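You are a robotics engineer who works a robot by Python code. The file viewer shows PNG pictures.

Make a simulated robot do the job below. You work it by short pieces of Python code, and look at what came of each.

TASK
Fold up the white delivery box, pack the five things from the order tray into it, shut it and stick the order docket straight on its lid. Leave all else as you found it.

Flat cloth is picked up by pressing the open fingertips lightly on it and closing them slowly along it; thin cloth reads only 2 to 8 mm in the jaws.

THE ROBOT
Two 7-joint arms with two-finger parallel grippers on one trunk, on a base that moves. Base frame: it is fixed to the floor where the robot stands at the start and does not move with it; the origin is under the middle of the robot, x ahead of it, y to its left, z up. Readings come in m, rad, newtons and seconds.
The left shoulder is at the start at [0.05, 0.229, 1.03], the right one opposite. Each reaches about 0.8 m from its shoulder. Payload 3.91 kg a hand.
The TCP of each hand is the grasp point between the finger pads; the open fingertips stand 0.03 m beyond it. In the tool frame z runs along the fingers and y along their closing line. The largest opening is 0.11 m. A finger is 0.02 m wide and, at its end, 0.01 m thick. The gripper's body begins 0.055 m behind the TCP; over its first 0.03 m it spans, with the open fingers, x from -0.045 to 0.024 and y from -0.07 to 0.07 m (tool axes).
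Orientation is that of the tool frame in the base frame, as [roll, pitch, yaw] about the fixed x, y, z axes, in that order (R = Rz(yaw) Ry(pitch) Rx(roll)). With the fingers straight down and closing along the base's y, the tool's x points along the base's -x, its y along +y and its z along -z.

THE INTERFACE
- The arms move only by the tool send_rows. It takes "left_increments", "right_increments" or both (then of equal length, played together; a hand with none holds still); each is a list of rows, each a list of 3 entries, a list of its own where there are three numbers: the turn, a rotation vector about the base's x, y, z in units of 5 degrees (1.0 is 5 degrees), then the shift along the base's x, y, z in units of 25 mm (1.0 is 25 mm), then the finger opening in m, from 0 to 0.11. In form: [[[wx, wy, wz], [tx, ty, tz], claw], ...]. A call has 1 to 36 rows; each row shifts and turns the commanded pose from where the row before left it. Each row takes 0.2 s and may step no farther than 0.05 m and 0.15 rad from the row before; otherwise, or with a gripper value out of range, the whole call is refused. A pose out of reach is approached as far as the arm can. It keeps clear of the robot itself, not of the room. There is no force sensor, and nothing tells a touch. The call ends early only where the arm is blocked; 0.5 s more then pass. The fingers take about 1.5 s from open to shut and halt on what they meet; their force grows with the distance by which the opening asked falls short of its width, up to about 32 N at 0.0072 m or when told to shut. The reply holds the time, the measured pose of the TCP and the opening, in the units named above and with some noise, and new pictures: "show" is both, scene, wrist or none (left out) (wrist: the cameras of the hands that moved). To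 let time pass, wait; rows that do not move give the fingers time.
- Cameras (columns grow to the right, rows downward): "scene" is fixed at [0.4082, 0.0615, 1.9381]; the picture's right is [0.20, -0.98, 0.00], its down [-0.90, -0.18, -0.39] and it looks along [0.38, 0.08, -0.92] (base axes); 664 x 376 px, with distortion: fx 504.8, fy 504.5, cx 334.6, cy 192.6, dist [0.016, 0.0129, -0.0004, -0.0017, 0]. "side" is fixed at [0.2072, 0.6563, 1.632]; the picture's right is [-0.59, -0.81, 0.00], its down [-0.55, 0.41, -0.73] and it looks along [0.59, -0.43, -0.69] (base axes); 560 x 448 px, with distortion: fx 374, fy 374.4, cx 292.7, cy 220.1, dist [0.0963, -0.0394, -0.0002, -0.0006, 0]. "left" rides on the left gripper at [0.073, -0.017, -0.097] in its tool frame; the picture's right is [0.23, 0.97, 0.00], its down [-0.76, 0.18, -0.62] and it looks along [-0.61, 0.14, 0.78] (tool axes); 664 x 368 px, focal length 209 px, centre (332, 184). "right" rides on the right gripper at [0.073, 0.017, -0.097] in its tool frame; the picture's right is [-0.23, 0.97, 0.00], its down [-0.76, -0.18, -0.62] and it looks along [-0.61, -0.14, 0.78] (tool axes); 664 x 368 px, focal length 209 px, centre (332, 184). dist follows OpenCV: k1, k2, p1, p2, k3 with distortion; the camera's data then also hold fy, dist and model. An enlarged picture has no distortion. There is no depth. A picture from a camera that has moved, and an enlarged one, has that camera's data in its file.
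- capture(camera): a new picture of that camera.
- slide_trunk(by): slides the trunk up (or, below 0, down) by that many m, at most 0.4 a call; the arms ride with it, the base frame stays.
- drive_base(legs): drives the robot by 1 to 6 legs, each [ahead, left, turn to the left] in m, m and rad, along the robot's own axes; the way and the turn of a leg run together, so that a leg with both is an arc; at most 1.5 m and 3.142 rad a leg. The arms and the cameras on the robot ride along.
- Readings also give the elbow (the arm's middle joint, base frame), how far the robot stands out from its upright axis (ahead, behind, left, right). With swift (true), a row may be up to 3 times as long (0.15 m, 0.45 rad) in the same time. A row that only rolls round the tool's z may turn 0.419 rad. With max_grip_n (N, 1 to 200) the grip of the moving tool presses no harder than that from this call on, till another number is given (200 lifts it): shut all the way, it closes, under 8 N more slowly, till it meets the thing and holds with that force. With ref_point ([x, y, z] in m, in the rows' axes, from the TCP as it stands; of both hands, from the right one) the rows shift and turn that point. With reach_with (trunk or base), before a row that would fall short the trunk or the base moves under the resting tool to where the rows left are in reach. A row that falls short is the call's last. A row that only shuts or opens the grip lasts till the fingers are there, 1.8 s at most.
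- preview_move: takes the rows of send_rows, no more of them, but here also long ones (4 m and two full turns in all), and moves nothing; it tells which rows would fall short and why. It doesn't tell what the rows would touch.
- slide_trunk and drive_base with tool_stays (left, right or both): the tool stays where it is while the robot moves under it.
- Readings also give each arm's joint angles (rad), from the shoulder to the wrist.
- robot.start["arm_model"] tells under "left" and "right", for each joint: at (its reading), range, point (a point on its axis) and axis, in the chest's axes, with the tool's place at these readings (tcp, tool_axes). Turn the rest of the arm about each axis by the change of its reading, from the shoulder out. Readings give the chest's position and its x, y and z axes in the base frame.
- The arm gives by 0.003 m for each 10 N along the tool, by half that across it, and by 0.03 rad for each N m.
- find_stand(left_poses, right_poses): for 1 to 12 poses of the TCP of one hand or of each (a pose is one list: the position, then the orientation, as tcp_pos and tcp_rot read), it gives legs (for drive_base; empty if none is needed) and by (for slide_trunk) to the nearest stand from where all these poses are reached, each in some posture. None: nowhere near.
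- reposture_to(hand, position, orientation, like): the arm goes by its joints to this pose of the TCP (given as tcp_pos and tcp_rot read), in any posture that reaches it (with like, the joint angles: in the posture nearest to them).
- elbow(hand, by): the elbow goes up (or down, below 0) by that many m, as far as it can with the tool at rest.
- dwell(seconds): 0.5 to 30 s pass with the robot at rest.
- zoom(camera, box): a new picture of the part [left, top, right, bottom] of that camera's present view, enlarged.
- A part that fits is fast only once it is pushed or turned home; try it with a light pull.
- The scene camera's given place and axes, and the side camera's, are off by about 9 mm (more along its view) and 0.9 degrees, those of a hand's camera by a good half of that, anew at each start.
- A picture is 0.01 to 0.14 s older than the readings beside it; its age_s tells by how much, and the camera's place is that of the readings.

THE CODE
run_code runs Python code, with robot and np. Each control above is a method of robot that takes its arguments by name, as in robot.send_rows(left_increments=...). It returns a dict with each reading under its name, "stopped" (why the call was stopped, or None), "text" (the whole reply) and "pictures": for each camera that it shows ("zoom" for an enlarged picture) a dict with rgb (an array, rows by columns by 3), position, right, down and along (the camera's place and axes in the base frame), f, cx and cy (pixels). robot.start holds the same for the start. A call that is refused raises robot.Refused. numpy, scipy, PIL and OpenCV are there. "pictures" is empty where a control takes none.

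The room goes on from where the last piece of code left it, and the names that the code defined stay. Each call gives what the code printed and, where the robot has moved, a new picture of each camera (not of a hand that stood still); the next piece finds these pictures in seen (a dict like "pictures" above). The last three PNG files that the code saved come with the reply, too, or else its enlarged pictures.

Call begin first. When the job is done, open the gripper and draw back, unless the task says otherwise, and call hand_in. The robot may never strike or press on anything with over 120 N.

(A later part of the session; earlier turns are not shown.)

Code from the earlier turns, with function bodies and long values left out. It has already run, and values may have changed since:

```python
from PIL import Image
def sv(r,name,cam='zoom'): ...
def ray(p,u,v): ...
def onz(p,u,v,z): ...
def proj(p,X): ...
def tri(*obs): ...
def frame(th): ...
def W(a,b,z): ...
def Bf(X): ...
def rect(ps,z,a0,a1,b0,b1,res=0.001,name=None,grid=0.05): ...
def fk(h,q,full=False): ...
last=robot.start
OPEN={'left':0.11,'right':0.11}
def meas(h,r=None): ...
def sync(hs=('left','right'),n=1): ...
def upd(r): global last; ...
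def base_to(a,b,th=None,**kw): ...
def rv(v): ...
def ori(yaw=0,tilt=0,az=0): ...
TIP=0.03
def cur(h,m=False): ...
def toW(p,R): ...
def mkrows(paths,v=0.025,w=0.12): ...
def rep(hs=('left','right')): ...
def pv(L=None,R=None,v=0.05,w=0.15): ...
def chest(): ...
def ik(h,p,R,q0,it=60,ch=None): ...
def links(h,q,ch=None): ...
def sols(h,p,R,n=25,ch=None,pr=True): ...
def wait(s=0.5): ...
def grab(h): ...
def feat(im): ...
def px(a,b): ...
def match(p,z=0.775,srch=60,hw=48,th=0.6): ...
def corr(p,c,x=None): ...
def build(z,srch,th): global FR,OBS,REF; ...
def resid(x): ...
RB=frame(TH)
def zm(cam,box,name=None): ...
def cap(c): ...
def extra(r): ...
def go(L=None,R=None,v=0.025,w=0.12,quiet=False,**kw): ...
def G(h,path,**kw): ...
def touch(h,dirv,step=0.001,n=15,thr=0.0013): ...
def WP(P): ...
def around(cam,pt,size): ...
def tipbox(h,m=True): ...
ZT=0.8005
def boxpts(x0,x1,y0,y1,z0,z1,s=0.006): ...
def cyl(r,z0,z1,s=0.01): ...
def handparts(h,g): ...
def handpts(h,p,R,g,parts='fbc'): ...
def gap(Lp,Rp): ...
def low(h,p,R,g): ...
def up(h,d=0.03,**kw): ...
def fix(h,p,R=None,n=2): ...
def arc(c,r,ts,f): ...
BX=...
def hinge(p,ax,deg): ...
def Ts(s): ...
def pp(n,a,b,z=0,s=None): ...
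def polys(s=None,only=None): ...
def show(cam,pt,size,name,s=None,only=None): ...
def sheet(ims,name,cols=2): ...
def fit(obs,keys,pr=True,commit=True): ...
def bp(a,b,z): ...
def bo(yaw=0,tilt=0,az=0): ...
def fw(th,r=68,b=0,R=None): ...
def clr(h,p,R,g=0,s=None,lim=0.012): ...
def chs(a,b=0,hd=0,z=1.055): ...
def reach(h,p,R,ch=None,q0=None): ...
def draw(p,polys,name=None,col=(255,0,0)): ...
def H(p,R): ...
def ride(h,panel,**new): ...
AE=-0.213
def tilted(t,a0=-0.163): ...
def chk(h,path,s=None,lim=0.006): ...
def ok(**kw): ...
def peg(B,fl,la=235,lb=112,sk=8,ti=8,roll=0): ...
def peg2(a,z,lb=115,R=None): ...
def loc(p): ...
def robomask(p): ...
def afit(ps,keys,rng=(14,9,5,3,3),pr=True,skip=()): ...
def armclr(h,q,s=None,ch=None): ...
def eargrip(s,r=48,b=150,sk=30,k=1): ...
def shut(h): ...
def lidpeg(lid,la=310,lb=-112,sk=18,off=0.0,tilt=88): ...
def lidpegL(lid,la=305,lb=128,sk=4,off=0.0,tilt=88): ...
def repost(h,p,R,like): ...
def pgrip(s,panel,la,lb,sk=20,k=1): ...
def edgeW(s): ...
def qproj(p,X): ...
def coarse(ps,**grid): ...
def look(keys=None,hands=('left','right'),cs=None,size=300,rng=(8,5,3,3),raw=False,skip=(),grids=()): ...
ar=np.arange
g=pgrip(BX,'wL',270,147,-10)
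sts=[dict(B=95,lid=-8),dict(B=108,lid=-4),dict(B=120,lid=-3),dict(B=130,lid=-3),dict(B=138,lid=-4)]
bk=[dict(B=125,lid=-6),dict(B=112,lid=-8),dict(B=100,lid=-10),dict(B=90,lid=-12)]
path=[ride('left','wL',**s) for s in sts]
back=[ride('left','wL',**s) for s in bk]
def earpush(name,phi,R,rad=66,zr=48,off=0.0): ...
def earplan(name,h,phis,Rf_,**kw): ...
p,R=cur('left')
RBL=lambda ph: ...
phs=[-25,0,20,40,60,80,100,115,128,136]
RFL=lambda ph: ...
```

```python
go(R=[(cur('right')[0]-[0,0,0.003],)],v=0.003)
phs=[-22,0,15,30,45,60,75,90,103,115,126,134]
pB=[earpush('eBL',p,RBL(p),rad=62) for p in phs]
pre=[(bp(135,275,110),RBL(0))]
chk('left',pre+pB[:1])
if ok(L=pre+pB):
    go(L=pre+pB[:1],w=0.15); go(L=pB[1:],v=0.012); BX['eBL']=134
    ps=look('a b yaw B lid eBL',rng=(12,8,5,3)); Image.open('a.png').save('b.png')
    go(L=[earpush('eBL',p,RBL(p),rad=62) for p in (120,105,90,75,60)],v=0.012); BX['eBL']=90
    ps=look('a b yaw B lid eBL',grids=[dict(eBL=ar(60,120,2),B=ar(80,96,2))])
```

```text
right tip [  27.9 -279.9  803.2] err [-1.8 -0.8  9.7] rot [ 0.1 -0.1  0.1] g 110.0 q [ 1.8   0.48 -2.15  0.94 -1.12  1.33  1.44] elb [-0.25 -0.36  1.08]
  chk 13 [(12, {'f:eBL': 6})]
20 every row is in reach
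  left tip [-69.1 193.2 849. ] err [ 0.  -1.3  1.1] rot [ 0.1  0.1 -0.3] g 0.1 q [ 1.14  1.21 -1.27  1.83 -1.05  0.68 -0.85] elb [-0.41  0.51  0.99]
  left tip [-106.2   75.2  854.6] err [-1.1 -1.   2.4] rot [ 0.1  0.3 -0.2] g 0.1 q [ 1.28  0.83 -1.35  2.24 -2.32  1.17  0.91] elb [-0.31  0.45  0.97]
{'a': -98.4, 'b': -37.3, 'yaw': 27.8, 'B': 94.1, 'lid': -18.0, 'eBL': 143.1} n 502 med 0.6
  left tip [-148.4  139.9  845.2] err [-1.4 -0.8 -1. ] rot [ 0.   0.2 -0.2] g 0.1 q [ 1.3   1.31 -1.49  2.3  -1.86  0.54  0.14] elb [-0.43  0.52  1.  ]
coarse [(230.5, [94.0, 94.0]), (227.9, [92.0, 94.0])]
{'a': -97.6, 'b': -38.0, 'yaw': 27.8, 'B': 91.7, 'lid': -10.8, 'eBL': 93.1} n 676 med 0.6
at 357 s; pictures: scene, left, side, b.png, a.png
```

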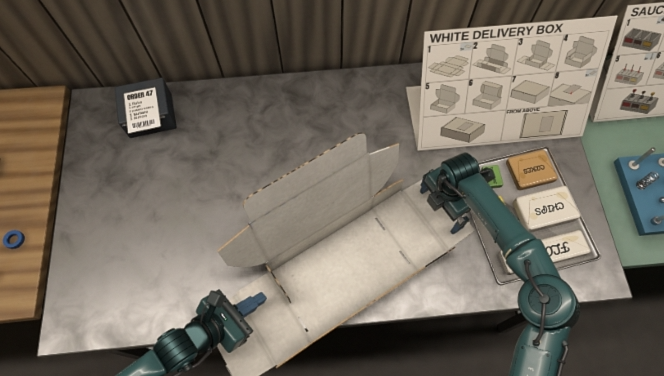

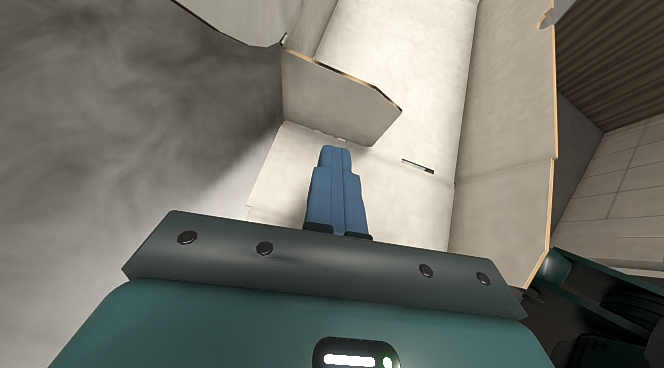

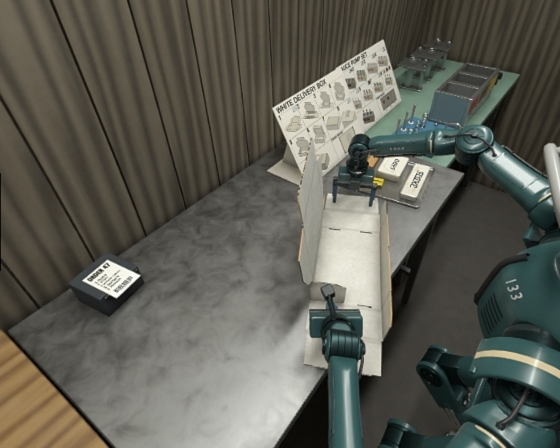

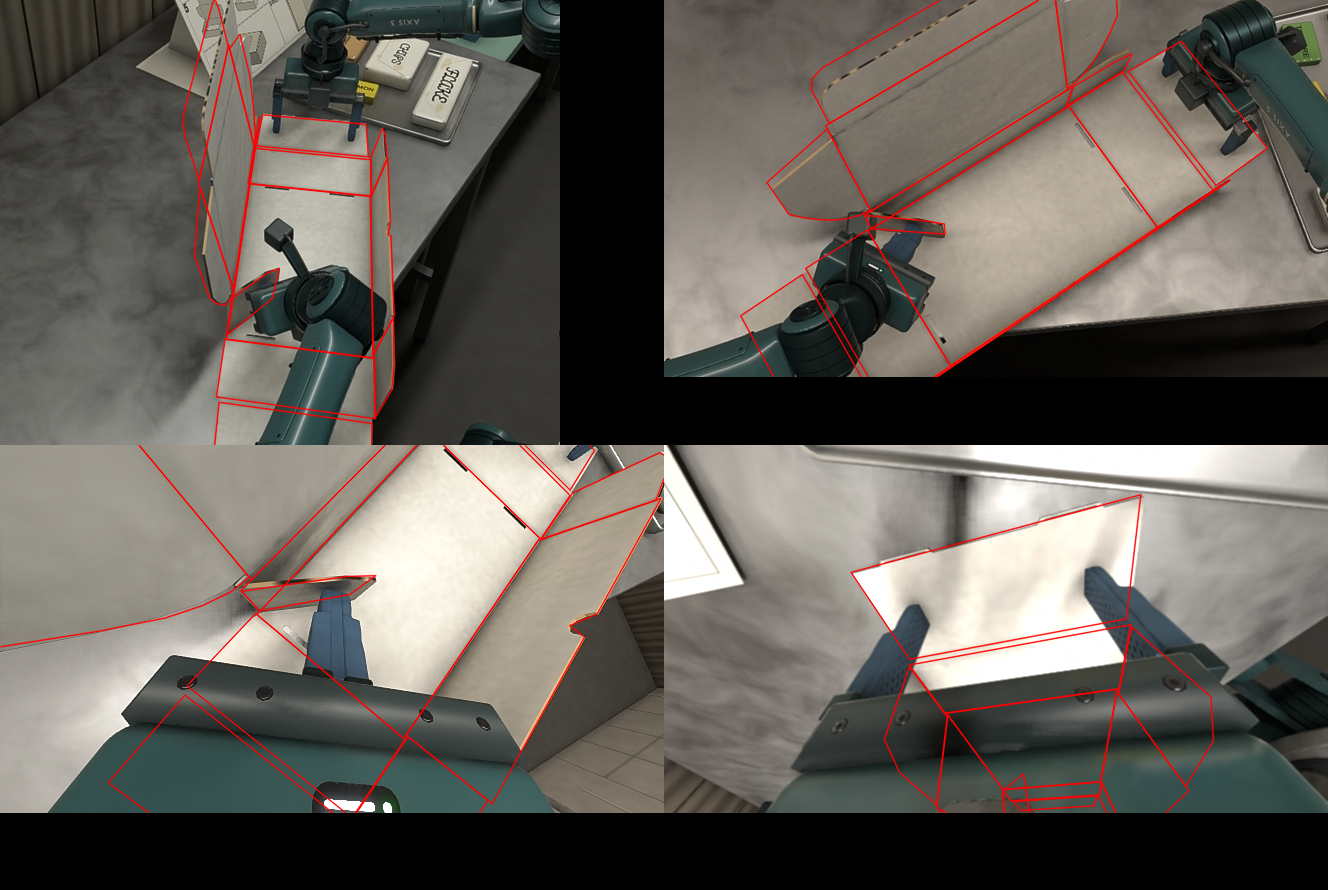

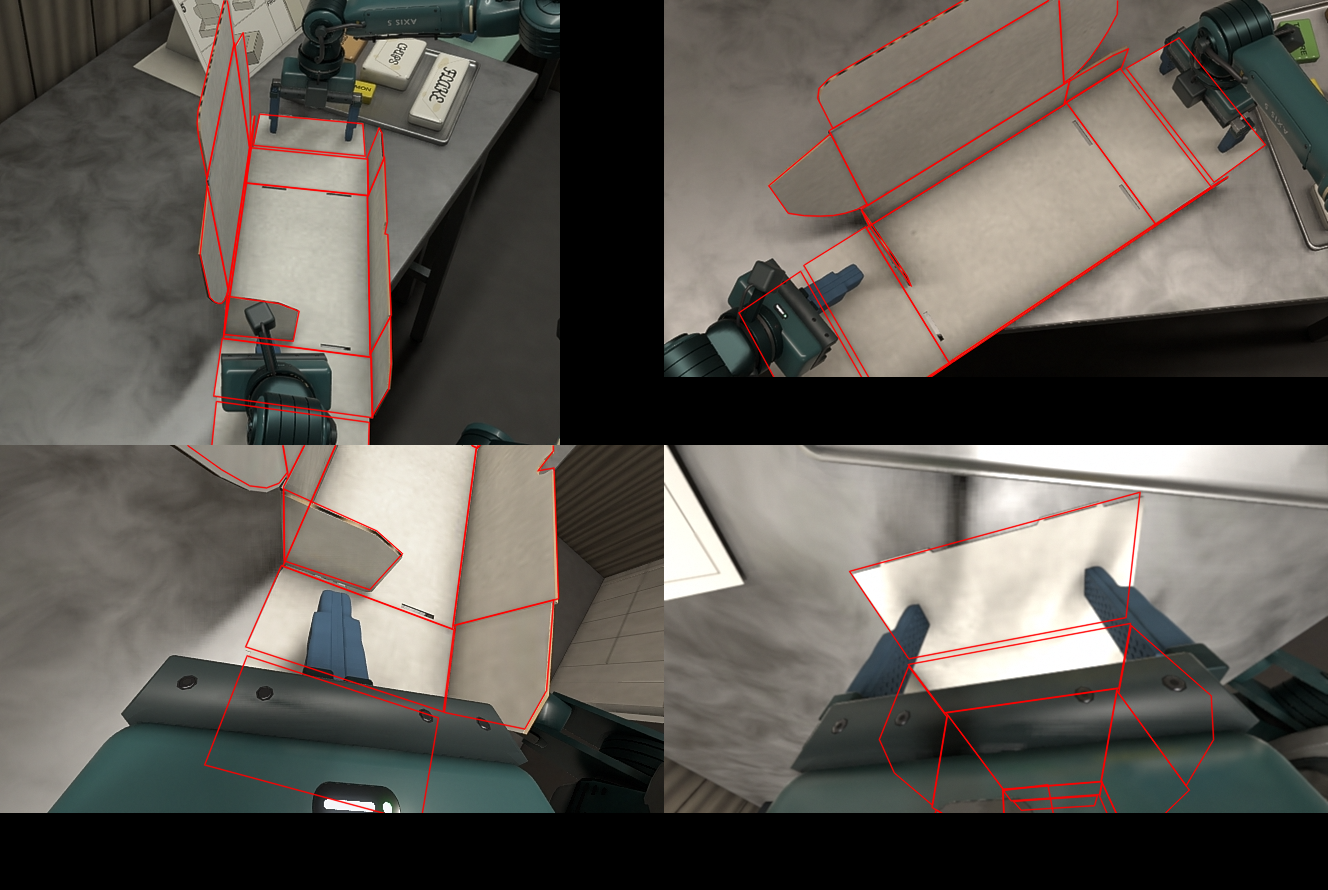

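```python
RFL=lambda ph: bo(75,15,-120)
phs=[-20,0,15,30,45,60,75,90,103,115,126,135]
pF=earplan('eFL','left',phs,RFL,zr=50,rad=64)
pre=[(bp(20,200,130),bo(90,35,-100)),(pF[0][0]+[0,0,0.07],RFL(0))]
chk('left',pre+pF[:1])
if ok(L=pre+pF):
    go(L=pre+pF[:1],w=0.15); go(L=pF[1:],v=0.012); BX['eFL']=135
    ps=look('a b yaw F eFL',rng=(12,8,5,3)); Image.open('a.png').save('b.png')
    go(L=[earpush('eFL',p,RFL(p),zr=50,rad=64) for p in (120,105,90,75,60)],v=0.012); BX['eFL']=90
    ps=look('a b yaw F eFL B lid eBL',grids=[dict(eFL=ar(60,120,2),F=ar(76,96,2))])
```

```text
-20 [-133.  194.   46.] {} e 0 m 0.08 gap 343 arm-box 153 arm-table 187
0 [-111.  203.   49.] {} e 0 m 0.11 gap 348 arm-box 154 arm-table 192
15 [-93. 204.  51.] {} e 0 m 0.15 gap 347 arm-box 147 arm-table 194
30 [-78. 201.  54.] {} e 0 m 0.20 gap 343 arm-box 136 arm-table 195
45 [-64. 195.  56.] {} e 0 m 0.25 gap 337 arm-box 120 arm-table 195
60 [-51. 184.  57.] {} e 0 m 0.32 gap 327 arm-box 106 arm-table 193
75 [-41. 170.  59.] {} e 0 m 0.38 gap 313 arm-box 93 arm-table 189
90 [-35. 152.  60.] {} e 0 m 0.45 gap 296 arm-box 84 arm-table 186
103 [-34. 136.  60.] {} e 0 m 0.50 gap 280 arm-box 78 arm-table 183
115 [-36. 123.  60.] {} e 0 m 0.53 gap 267 arm-box 73 arm-table 182
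126 [-39. 112.  59.] {} e 0 m 0.55 gap 257 arm-box 74 arm-table 180
135 [-43. 104.  58.] {} e 0 m 0.57 gap 248 arm-box 75 arm-table 180
  chk 17 []
20 every row is in reach
  left tip [-305.4   69.5  847. ] err [ 0.6 -2.   0.8] rot [ 0.1 -0.  -0. ] g 0.1 q [ 1.64  0.75 -1.53  2.43 -1.49  1.33  0.34] elb [-0.29  0.42  1.05]
  left tip [-184.6   35.   860.7] err [-0.2  1.5  1.8] rot [ 0.7  0.4 -0.2] g 0.1 q [ 1.64  0.56 -1.52  1.94 -1.42  1.39  0.03] elb [-0.26  0.38  1.05]
{'a': -96.6, 'b': -37.8, 'yaw': 27.5, 'F': 82.4, 'eFL': 134.4} n 450 med 0.5
  left tip [-226.1  100.3  857.9] err [ 0.3 -2.1  0.3] rot [ 0.1  0.1 -0.3] g 0.1 q [ 1.68  0.83 -1.52  2.18 -1.37  1.38 -0.  ] elb [-0.31  0.45  1.05]
coarse [(228.1, [94.0, 86.0]), (225.7, [92.0, 86.0])]
{'a': -96.5, 'b': -37.9, 'yaw': 27.5, 'F': 85.9, 'eFL': 94.1, 'B': 90.6, 'lid': -9.4, 'eBL': 92.5} n 601 med 0.3
at 368 s; pictures: scene, left, side, b.png, a.png
```

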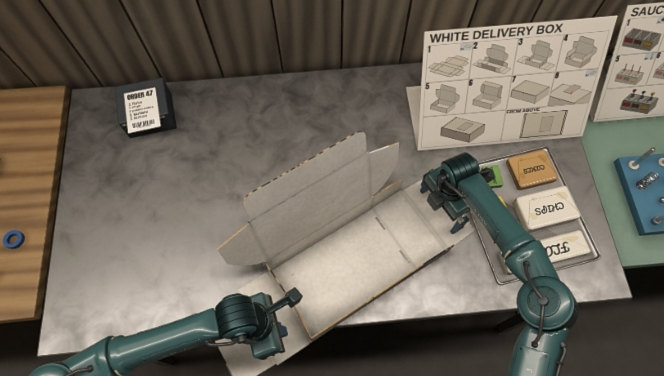

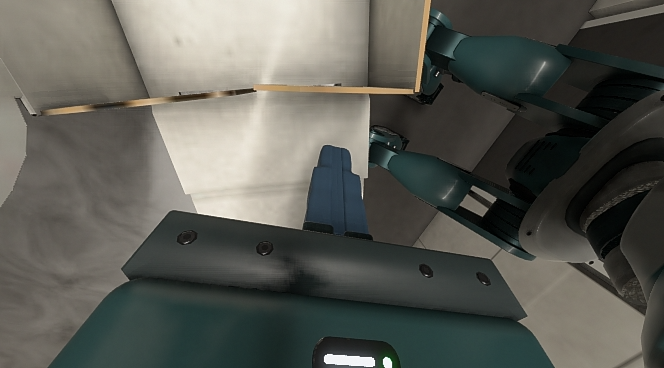

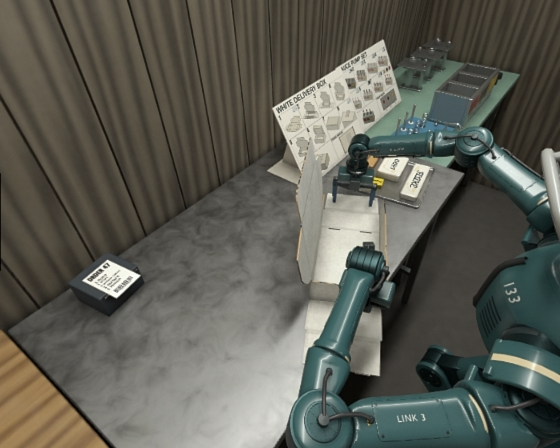

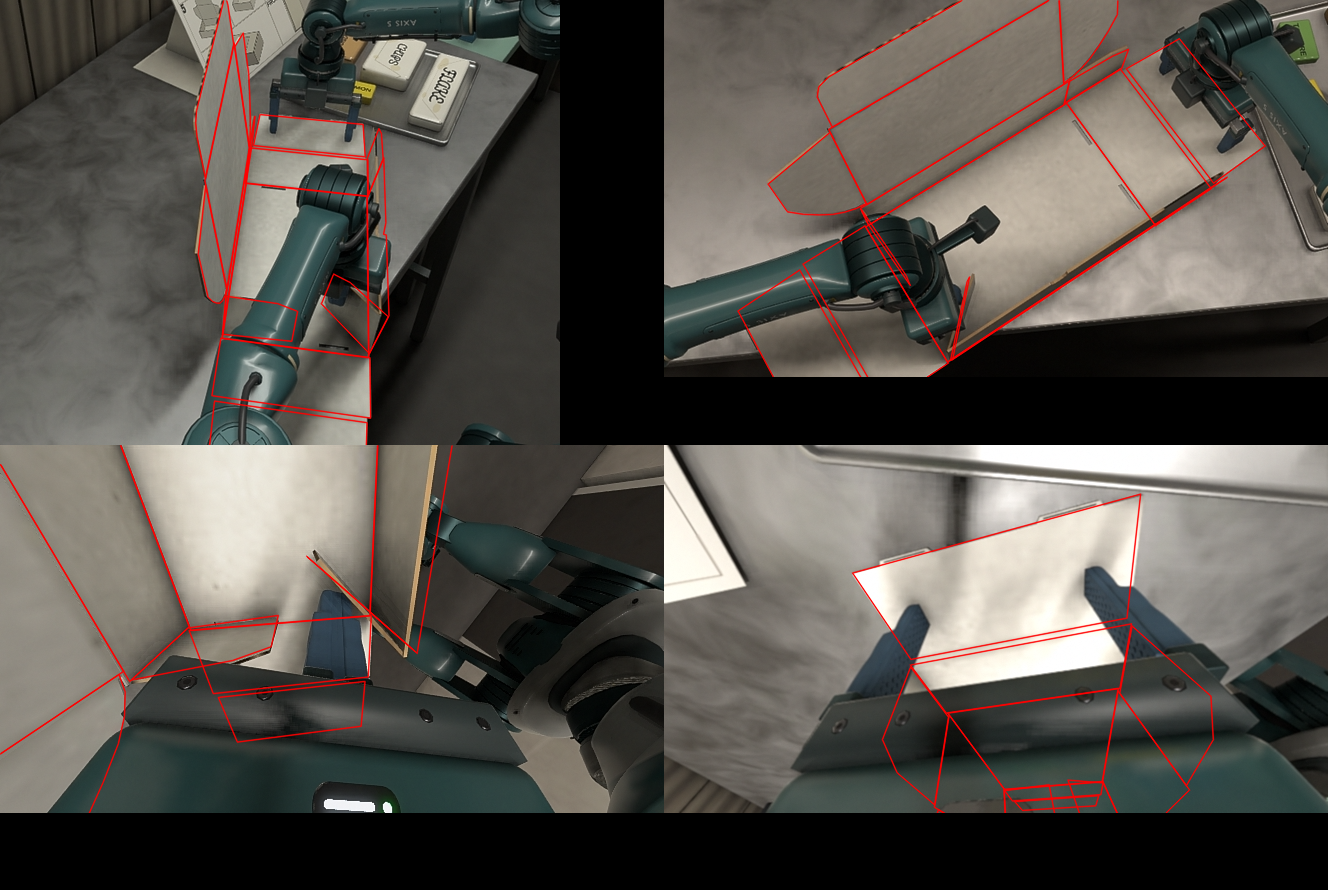

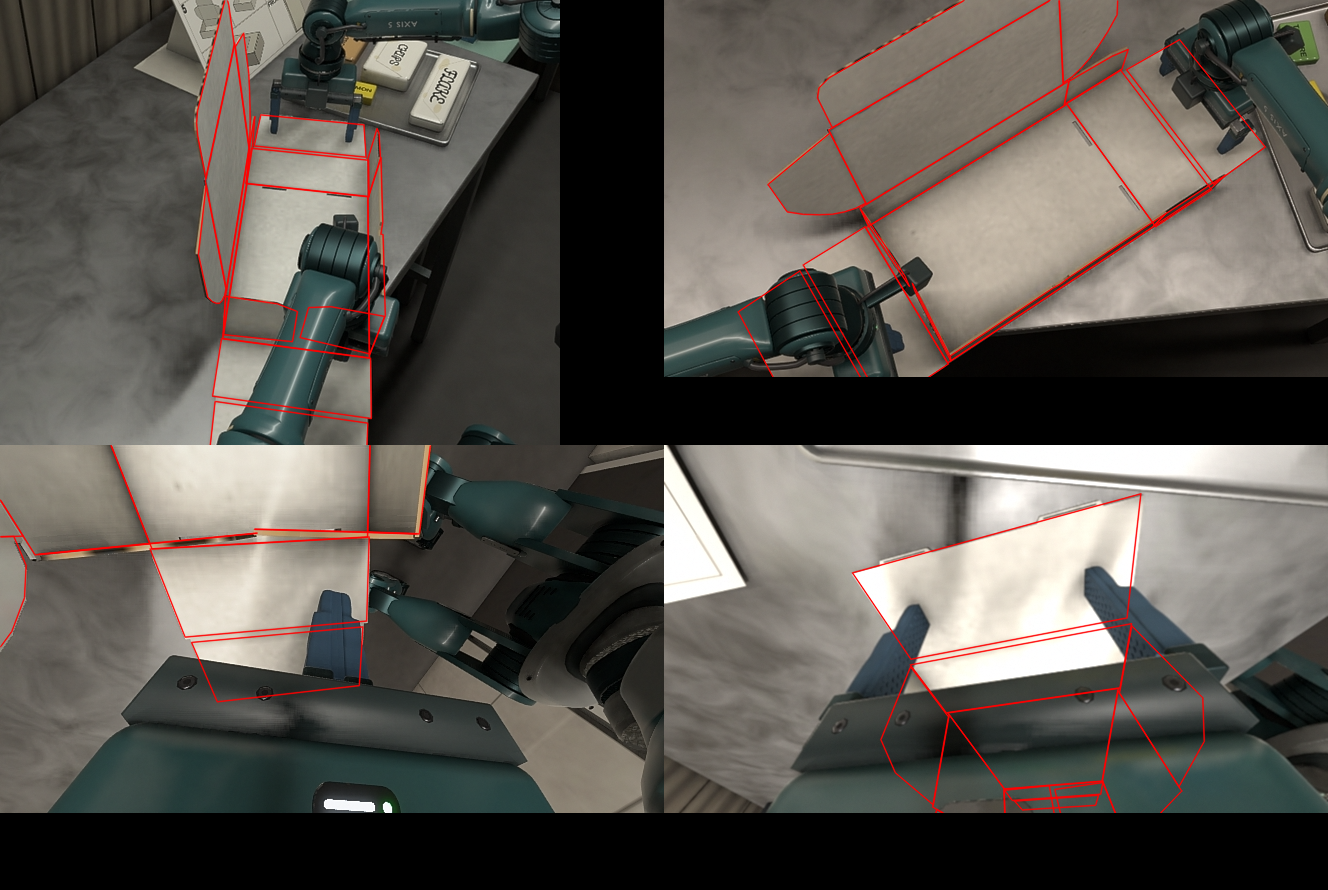

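```python
go(L=[(bp(-40,220,130),),(bp(-40,350,110),bo(30,35,-90))],w=0.15)
path=[(bp(0,-275,60),),(bp(0,-260,130),),(bp(0,-45,125),),(bp(0,-45,12),)]
chk('right',path,lim=0.012)
if ok(R=path):
    go(R=path); go(R=[(bp(0,-45,-6),)],v=0.004)
def sidepush(k,s,i,R,a=0,r=55,off=0.0):
    n_='L' if k>0 else 'R'; st=dict(BX,**{'s'+n_:s,'i'+n_:i}); T=Ts(st)['i'+n_]
    C=(T@[a/1000,k*(232+r)/1000,-0.0013-off,1])[:3]; n=T[:3,2]
    return (C-n*0.01*(abs(n@R[:,0])+abs(n@R[:,1])),R),st
def RS(t,k=1): return bo(0,t,-90*k)
plan=[(-10,-5,60,-40),(10,10,60,-40),(25,25,60,-35),(40,40,58,-25),(55,45,55,-15),(70,47,50,-5),(82,47,45,0),(90,50,42,0),(90,70,35,0),(90,88,28,0)]
q=np.array(last['left_joint angles']); pS=[]
for s,i,t,a in plan:
    p,st=sidepush(1,s,i,RS(t),a); pS.append(p); rr=reach('left',*p,q0=q); q=rr[1]
    X=handpts('left',*p,0); X=X[X[:,2]<ZT+0.005]
    print(s,i,np.round(loc(p[0])),clr('left',*p,0,st,0.008),rr[:2],'gap %d'%(1000*gap(p+(0,),cur('right')+(0.11,))),'edge',round(AE-X[:,0].max(),3) if len(X) else None,armclr('left',q,st))
```

```text
left tip [-292.9  252.   912.1] err [ 0.8 -2.   1.6] rot [ 0.  -0.5  0.2] g 0.1 q [ 1.65  1.83 -1.31  2.5  -1.08  1.22 -1.46] elb [-0.59  0.53  1.02]
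  chk 25 [(0, {'f:iR': 9}), (24, {'f:base': 11})]
12 every row is in reach
  right tip [-79.1 -77.3 811.2] err [-3.4  0.5 -1.3] rot [ 0.2  0.2 -0.2] g 110.0 q [ 1.97  0.3  -2.13  1.48 -1.12  1.2   2.1 ] elb [-0.25 -0.3   1.13]
  right tip [-77.6 -77.7 804.5] err [-1.9  0.1 10. ] rot [ 0.1  0.1 -0.2] g 110.0 q [ 1.95  0.29 -2.14  1.48 -1.13  1.19  2.1 ] elb [-0.25 -0.3   1.13]
-10 -5 [-40. 282. -37.] {'f:iL': 1, 'low': -55} ('e 0 m 0.08', array([ 1.62,  1.69, -2.28,  2.36, -0.86,  0.28, -2.93])) gap 293 edge 0.038 arm-box 156 arm-table 116
10 10 [-40. 286.  26.] {'f:iL': 1, 'low': 7} ('e 0 m 0.05', array([ 1.6 ,  1.82, -2.01,  2.46, -1.03,  0.47, -2.59])) gap 278 edge None arm-box 152 arm-table 153
25 25 [-35. 266.  75.] {'f:iL': 2} ('e 0 m 0.01', array([ 1.63,  1.77, -1.81,  2.5 , -1.1 ,  0.54, -2.3 ])) gap 253 edge None arm-box 159 arm-table 183
40 40 [-25. 227. 113.] {'f:iL': 2} ('e 0 m 0.04', array([ 1.67,  1.58, -1.65,  2.47, -1.27,  0.6 , -1.91])) gap 213 edge None arm-box 170 arm-table 208
55 45 [-15. 188. 130.] {'f:iL': 2} ('e 0 m 0.11', array([ 1.72,  1.37, -1.6 ,  2.4 , -1.39,  0.67, -1.65])) gap 174 edge None arm-box 174 arm-table 224
70 47 [ -5. 149. 136.] {'f:iL': 2} ('e 0 m 0.22', array([ 1.77,  1.16, -1.59,  2.29, -1.46,  0.77, -1.5 ])) gap 135 edge None arm-box 135 arm-table 236
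82 47 [ -0. 120. 133.] {'f:iL': 2} ('e 0 m 0.32', array([ 1.8 ,  1.  , -1.6 ,  2.19, -1.48,  0.85, -1.42])) gap 105 edge None arm-box 109 arm-table 239
90 50 [ -0.  99. 126.] {'f:iL': 1} ('e 0 m 0.38', array([ 1.81,  0.89, -1.62,  2.13, -1.5 ,  0.89, -1.37])) gap 84 edge None arm-box 97 arm-table 236
90 70 [ -0.  89. 111.] {'f:iL': 1} ('e 0 m 0.46', array([ 1.83,  0.78, -1.65,  2.05, -1.48,  0.98, -1.35])) gap 73 edge None arm-box 89 arm-table 237
90 88 [ 0. 84. 96.] {'f:iL': 2} ('e 0 m 0.53', array([ 1.85,  0.69, -1.68,  1.98, -1.45,  1.07, -1.35])) gap 65 edge None arm-box 85 arm-table 242
at 376 s; pictures: scene, right, left, side
```

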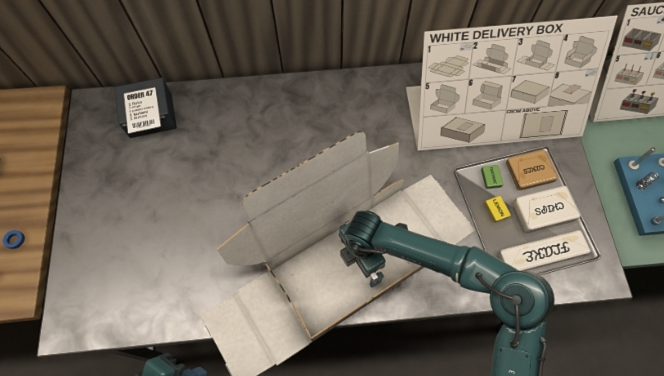

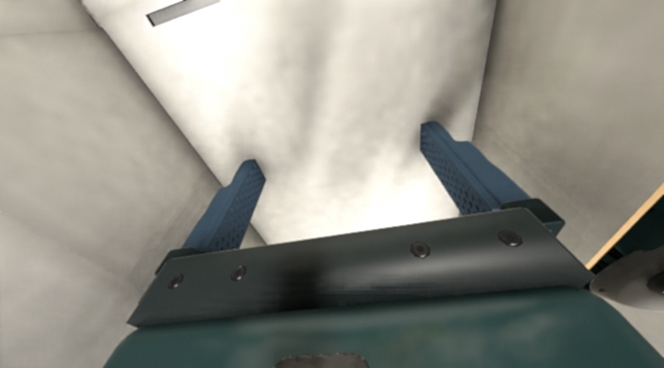

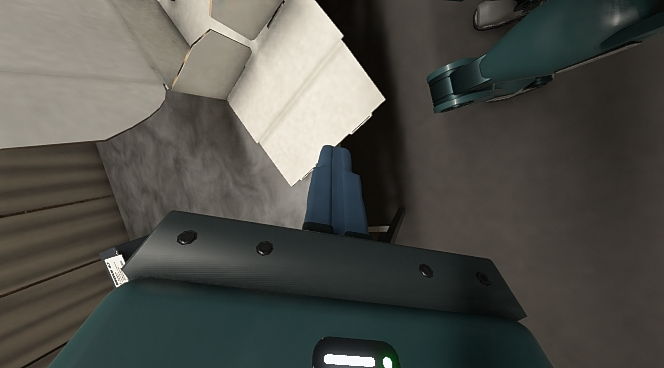

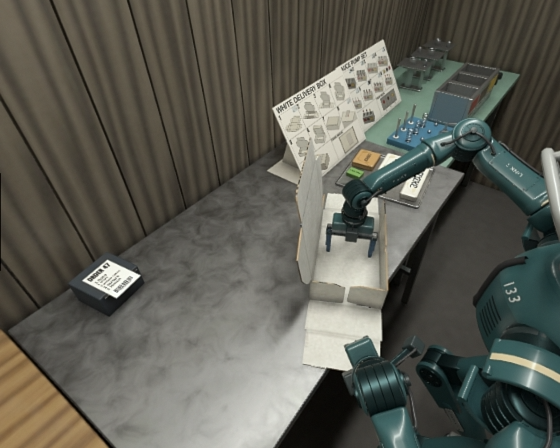

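```python
def RS(t,k=1,dy=0): return bo(-dy*k,t,(-90-dy)*k)
plan=[(-11,-5,56,-42,14),(10,10,54,-40,16),(25,25,52,-35,16),(40,40,50,-25,14),(55,45,48,-15,10),(70,47,46,-5,5),(82,47,44,0,0),(90,50,42,0,0)]
pS=[sidepush(1,s,i,RS(t,1,dy),a)[0] for s,i,t,a,dy in plan]
pre=[(bp(-42,350,20),RS(45,1,14)),(bp(-42,335,-38),RS(56,1,14))]
chk('left',pre+pS[:1])
rows,seq=mkrows({'left':pre+pS[:3]},0.01,0.1); e=[]
for P,Rw,g in seq['left']:
    X=handpts('left',Bf(P+TIP*Rw[:,2]),RB.T@Rw,0); X=X[X[:,2]<ZT+0.005]
    if len(X): e.append(AE-X[:,0].max())
print('edge',min(e))
if ok(L=pre+pS):
    go(L=pre+pS[:1],w=0.15); go(L=pS[1:5],v=0.012); BX.update(sL=55,iL=45)
    ps=look('a b yaw F B sL iL',grids=[dict(sL=ar(25,85,2),iL=ar(10,110,4))],cs=bp(0,100,60))
```

```text
chk 13 [(7, {'low': 4}), (8, {'low': -22}), (9, {'low': -49}), (10, {'low': -49}), (11, {'low': -49}), (12, {'f:iL': 1, 'low': -50})]
edge 0.020439795949901002
19 every row is in reach
  left tip [-263.8  190.1  763.4] err [-0.3 -1.6  2.2] rot [ 0.1 -0.1  0.2] g 0.1 q [ 1.75  1.59 -2.31  2.26 -0.86  0.53 -2.94] elb [-0.52  0.54  1.01]
  left tip [-198.2  122.4  933.1] err [-0.5 -1.5  1.9] rot [ 0.1 -0.3  0.3] g 0.1 q [ 2.    1.27 -1.83  2.28 -1.12  0.79 -1.93] elb [-0.43  0.52  1.07]
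coarse [(195.2, [71.0, 10.0]), (194.6, [69.0, 14.0])]
{'a': -96.4, 'b': -38.0, 'yaw': 27.4, 'F': 85.7, 'B': 90.6, 'sL': 71.5, 'iL': 9.3} n 543 med 0.6
at 384 s; pictures: scene, left, side, a.png
```

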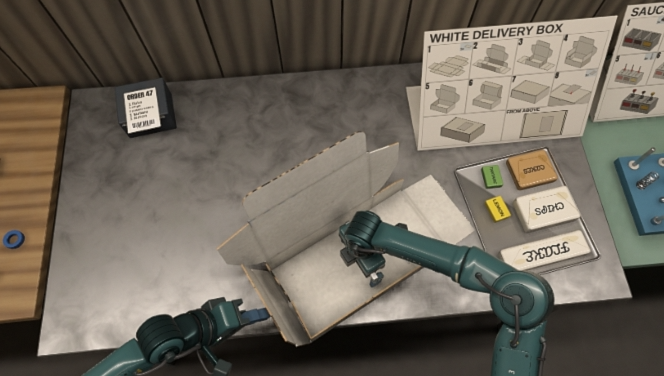

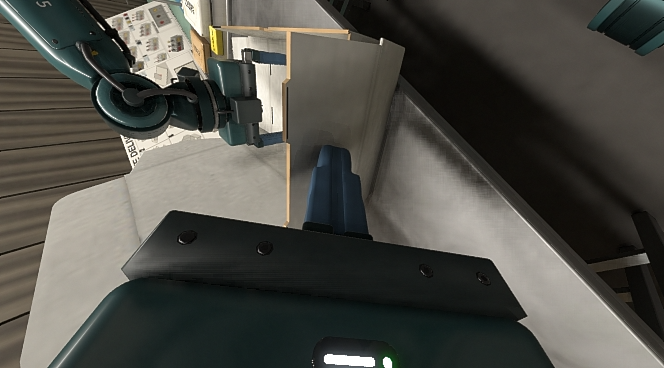

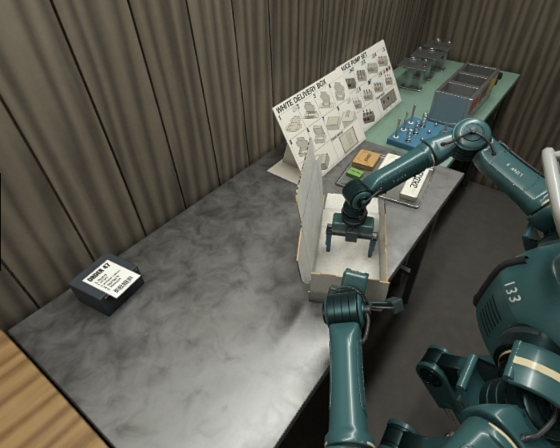

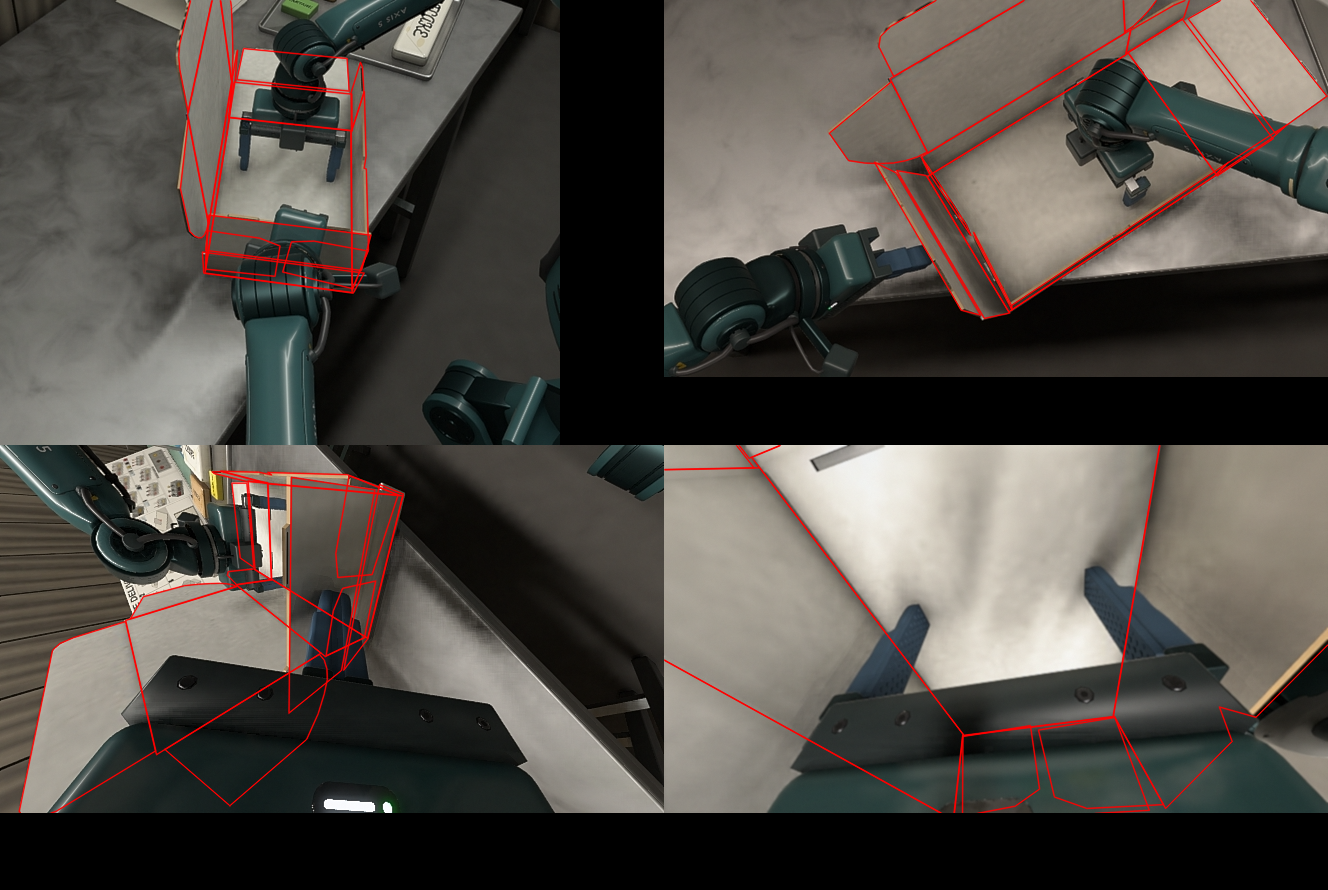

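```python
plan=[(82,10,47,-8,6),(90,12,46,-3,3),(90,28,44,0,0),(90,45,41,0,0),(90,60,37,0,0),(90,75,32,0,0)]
pS=[sidepush(1,s,i,RS(t,1,dy),a)[0] for s,i,t,a,dy in plan]
if ok(L=pS):
    go(L=pS,v=0.008); rep(['right']); BX.update(sL=90,iL=75)
    ps=look('a b yaw F B sL iL',grids=[dict(sL=ar(78,94,2),iL=ar(40,110,3))],cs=bp(0,100,60),size=220)
```

```text
6 every row is in reach
  left tip [-136.6   38.8  909.3] err [-0.1 -0.4  1.6] rot [ 0.4 -0.4  0.2] g 0.1 q [ 2.04  0.71 -1.88  2.03 -1.36  0.88 -1.37] elb [-0.31  0.41  1.13]
  right tip [-77.6 -77.7 804.5] err [-1.9  0.1 10. ] rot [ 0.1  0.1 -0.2] g 110.0 q [ 1.95  0.29 -2.14  1.48 -1.13  1.18  2.1 ] elb [-0.25 -0.3   1.13]
coarse [(110.7, [90.0, 70.0]), (108.7, [90.0, 73.0])]
{'a': -96.8, 'b': -37.4, 'yaw': 27.3, 'F': 86.1, 'B': 90.7, 'sL': 91.3, 'iL': 70.2} n 258 med 0.2
at 388 s; pictures: scene, left, side, a.png
```

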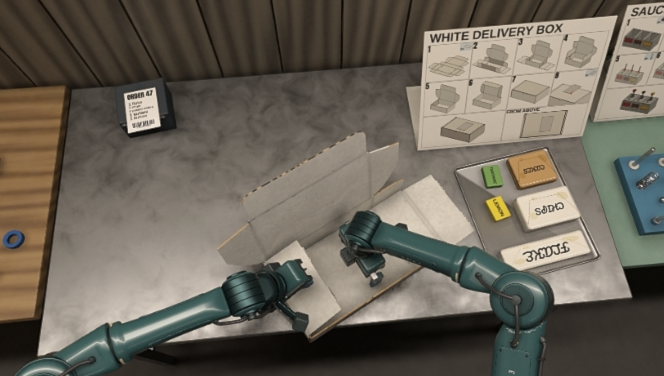

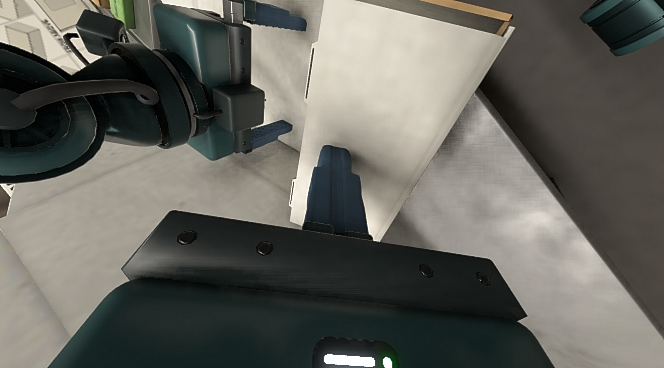

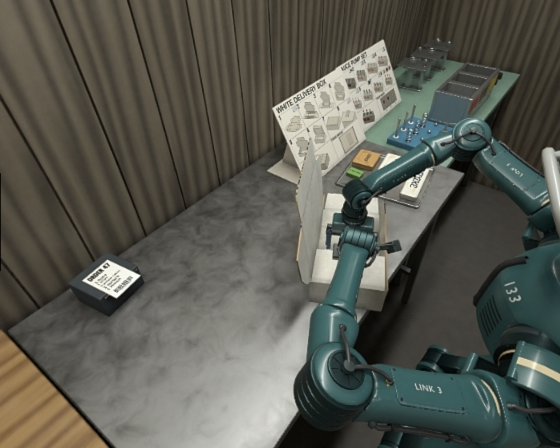

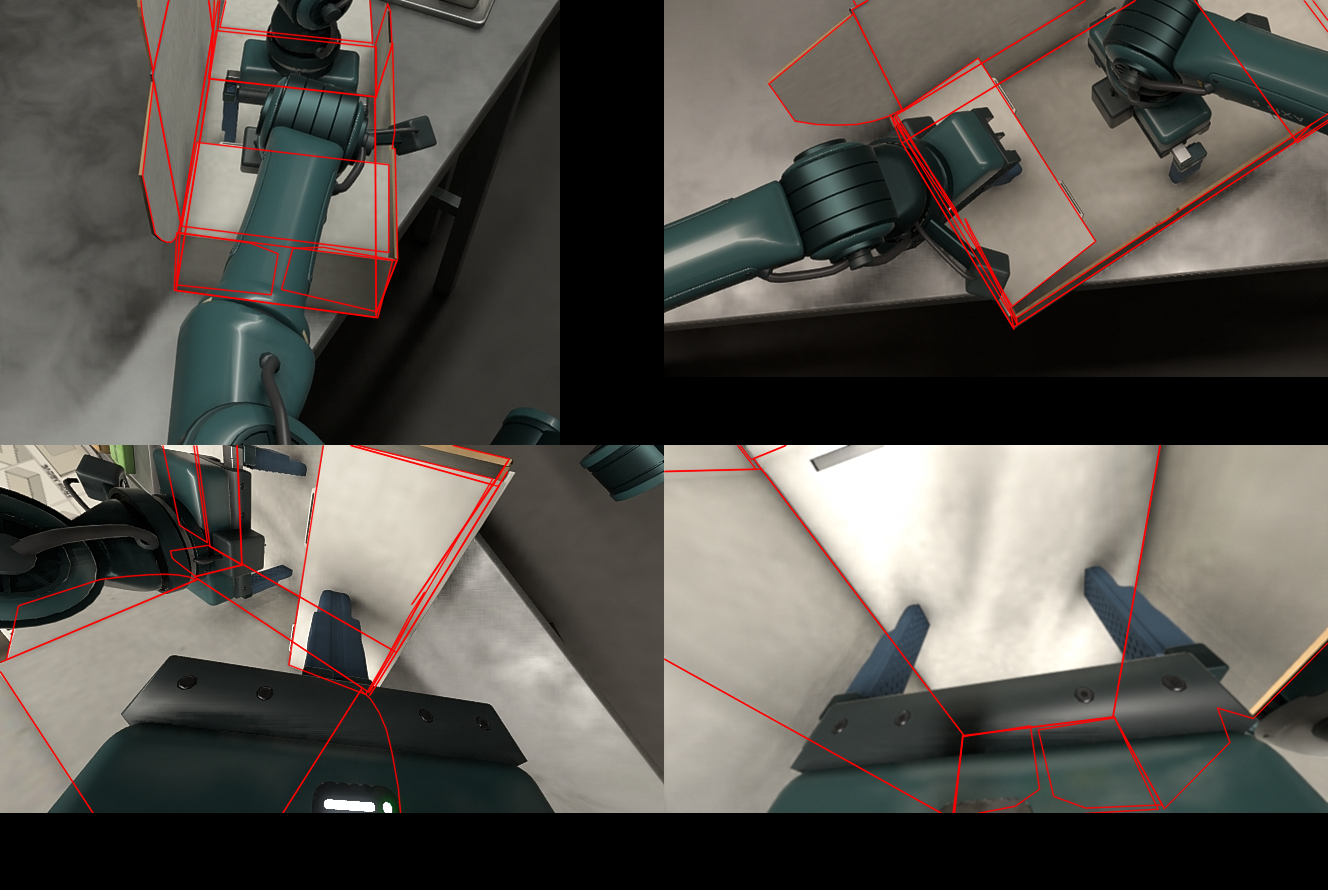

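```python
def two(P2,P1,k=1,a=0,g=None):
    P1=np.array(P1,float);P2=np.array(P2,float); d=P1-P2; t=np.degrees(np.arctan2(-d[1],d[0])); c=(P1+P2)/2
    return (bp(a,k*c[0],c[1]),RS(t,k),np.linalg.norm(d)/1000 if g is None else g)
def dense(seq,step=4):
    out=[]
    for A_,B_ in zip(seq[:-1],seq[1:]):
        A_=np.array(A_,float);B_=np.array(B_,float); n=int(np.ceil(np.abs(B_-A_).max()/step))
        out+=[tuple(A_+(B_-A_)*(j+1)/n) for j in range(n)]
    return out
print(loc(cur('left',True)[0]))
u=np.array([np.cos(np.radians(16)),-np.sin(np.radians(16))]); P2=np.array([84,109.])
seq1=dense([(P2,P2+0.1*u),(P2,P2+66*u)],6)
seq2=dense([(P2,P2+66*u),((83,98),(146.5,76)),((83,86),(145.5,64)),((85,70),(145,55))],5)
path=[two(P2,P2+0.1*u,g=0)]+[two(*s) for s in seq1+seq2]
if ok(L=path):
    go(L=path,v=0.01,w=0.08); BX.update(sL=90,iL=105)
    ps=look('a b yaw F B sL iL',grids=[dict(sL=ar(78,94,2),iL=ar(80,130,3))],cs=bp(0,100,60),size=200)
```

```text
[ -0.3297  86.0075 108.8136]
23 every row is in reach
  left tip [-149.4   64.3  865.4] err [ 0.2 -0.4  2.4] rot [ 0.5 -0.5 -0.2] g 62.8 q [ 2.05  0.57 -1.96  1.94 -1.28  1.1  -1.4 ] elb [-0.28  0.38  1.14]
coarse [(89.4, [92.0, 104.0]), (88.2, [90.0, 104.0])]
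{'a': -97.0, 'b': -37.3, 'yaw': 27.4, 'F': 86.3, 'B': 90.7, 'sL': 92.2, 'iL': 103.8} n 199 med 0.2
at 394 s; pictures: scene, left, side, a.png
```

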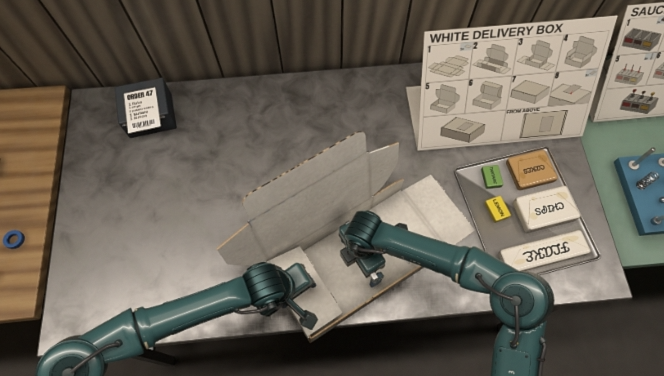

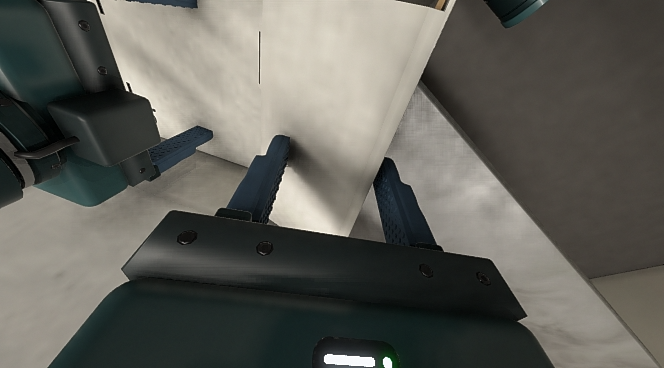

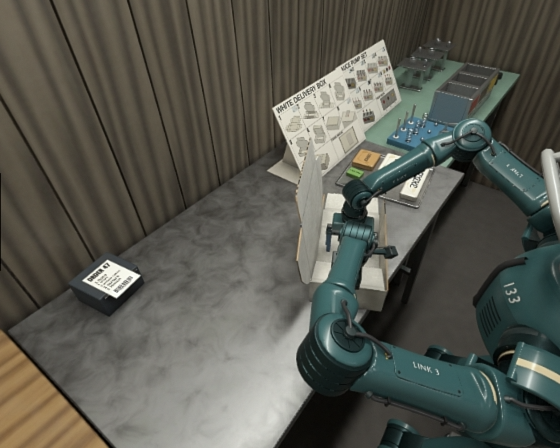

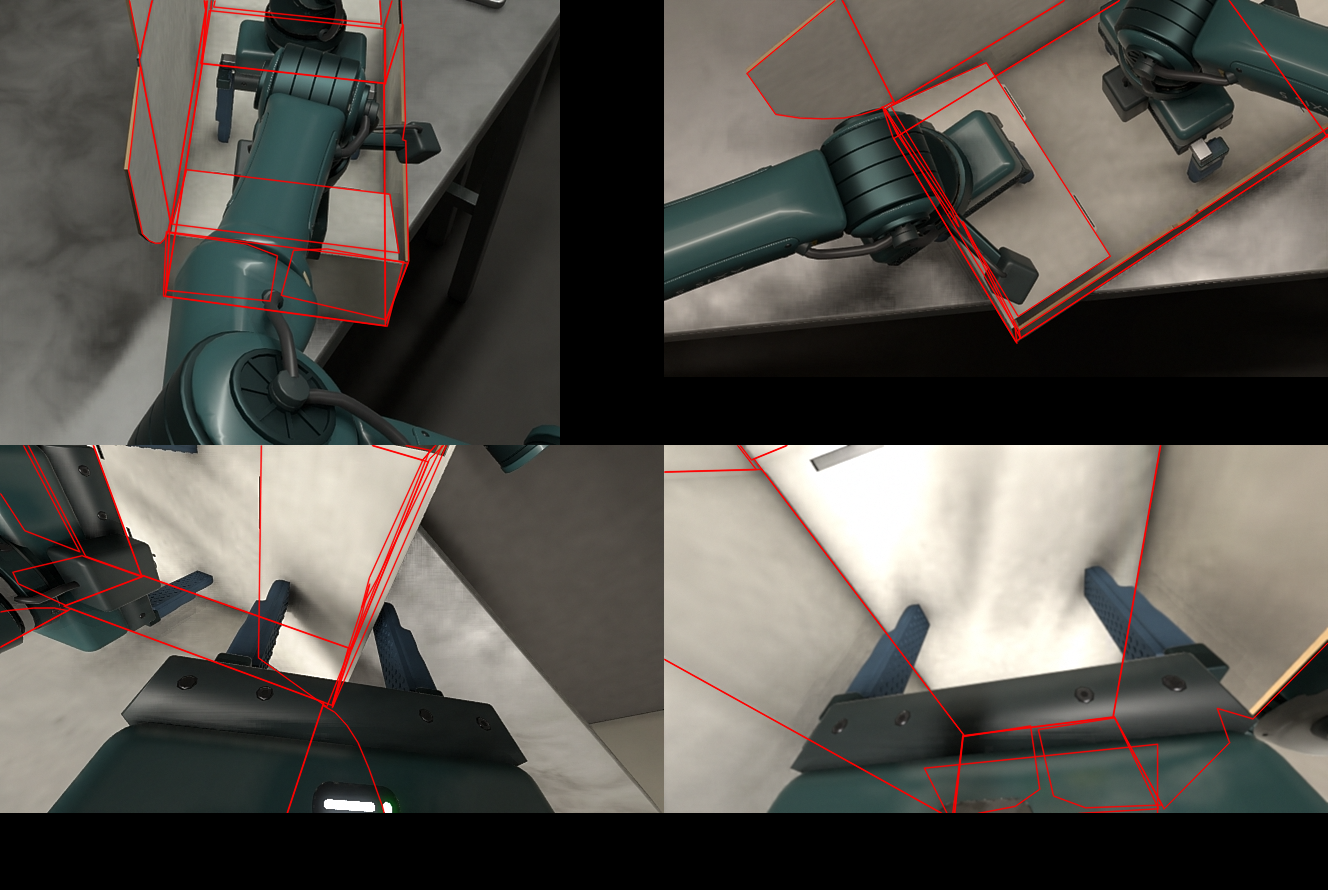

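```python
seq3=dense([((85,70),(145,55)),((89,55),(144.7,47)),((96,42),(144.5,39)),((108,32),(144.5,31)),((120,26),(144.5,26))],3.5)
path=[two(*s) for s in seq3]
if ok(L=path):
    go(L=path,v=0.01,w=0.08); BX.update(sL=90,iL=163)
    ps=look('a b yaw F B sL iL',grids=[dict(sL=ar(78,94,2),iL=ar(130,182,3))],cs=bp(0,100,60),size=200)
    Image.fromarray(ps[2]['rgb']).save('b.png')
```

```text
17 every row is in reach
  left tip [-157.1   79.   832.6] err [ 0.6 -1.1  6.1] rot [ 0.  -0.3  0.1] g 25.9 q [ 2.02  0.44 -2.02  1.84 -1.24  1.24 -1.41] elb [-0.26  0.35  1.14]
coarse [(69.3, [90.0, 142.0]), (69.3, [88.0, 160.0])]
{'a': -97.0, 'b': -37.7, 'yaw': 27.4, 'F': 86.6, 'B': 90.6, 'sL': 87.4, 'iL': 146.1} n 152 med 0.2
at 398 s; pictures: scene, left, side, a.png, b.png
```

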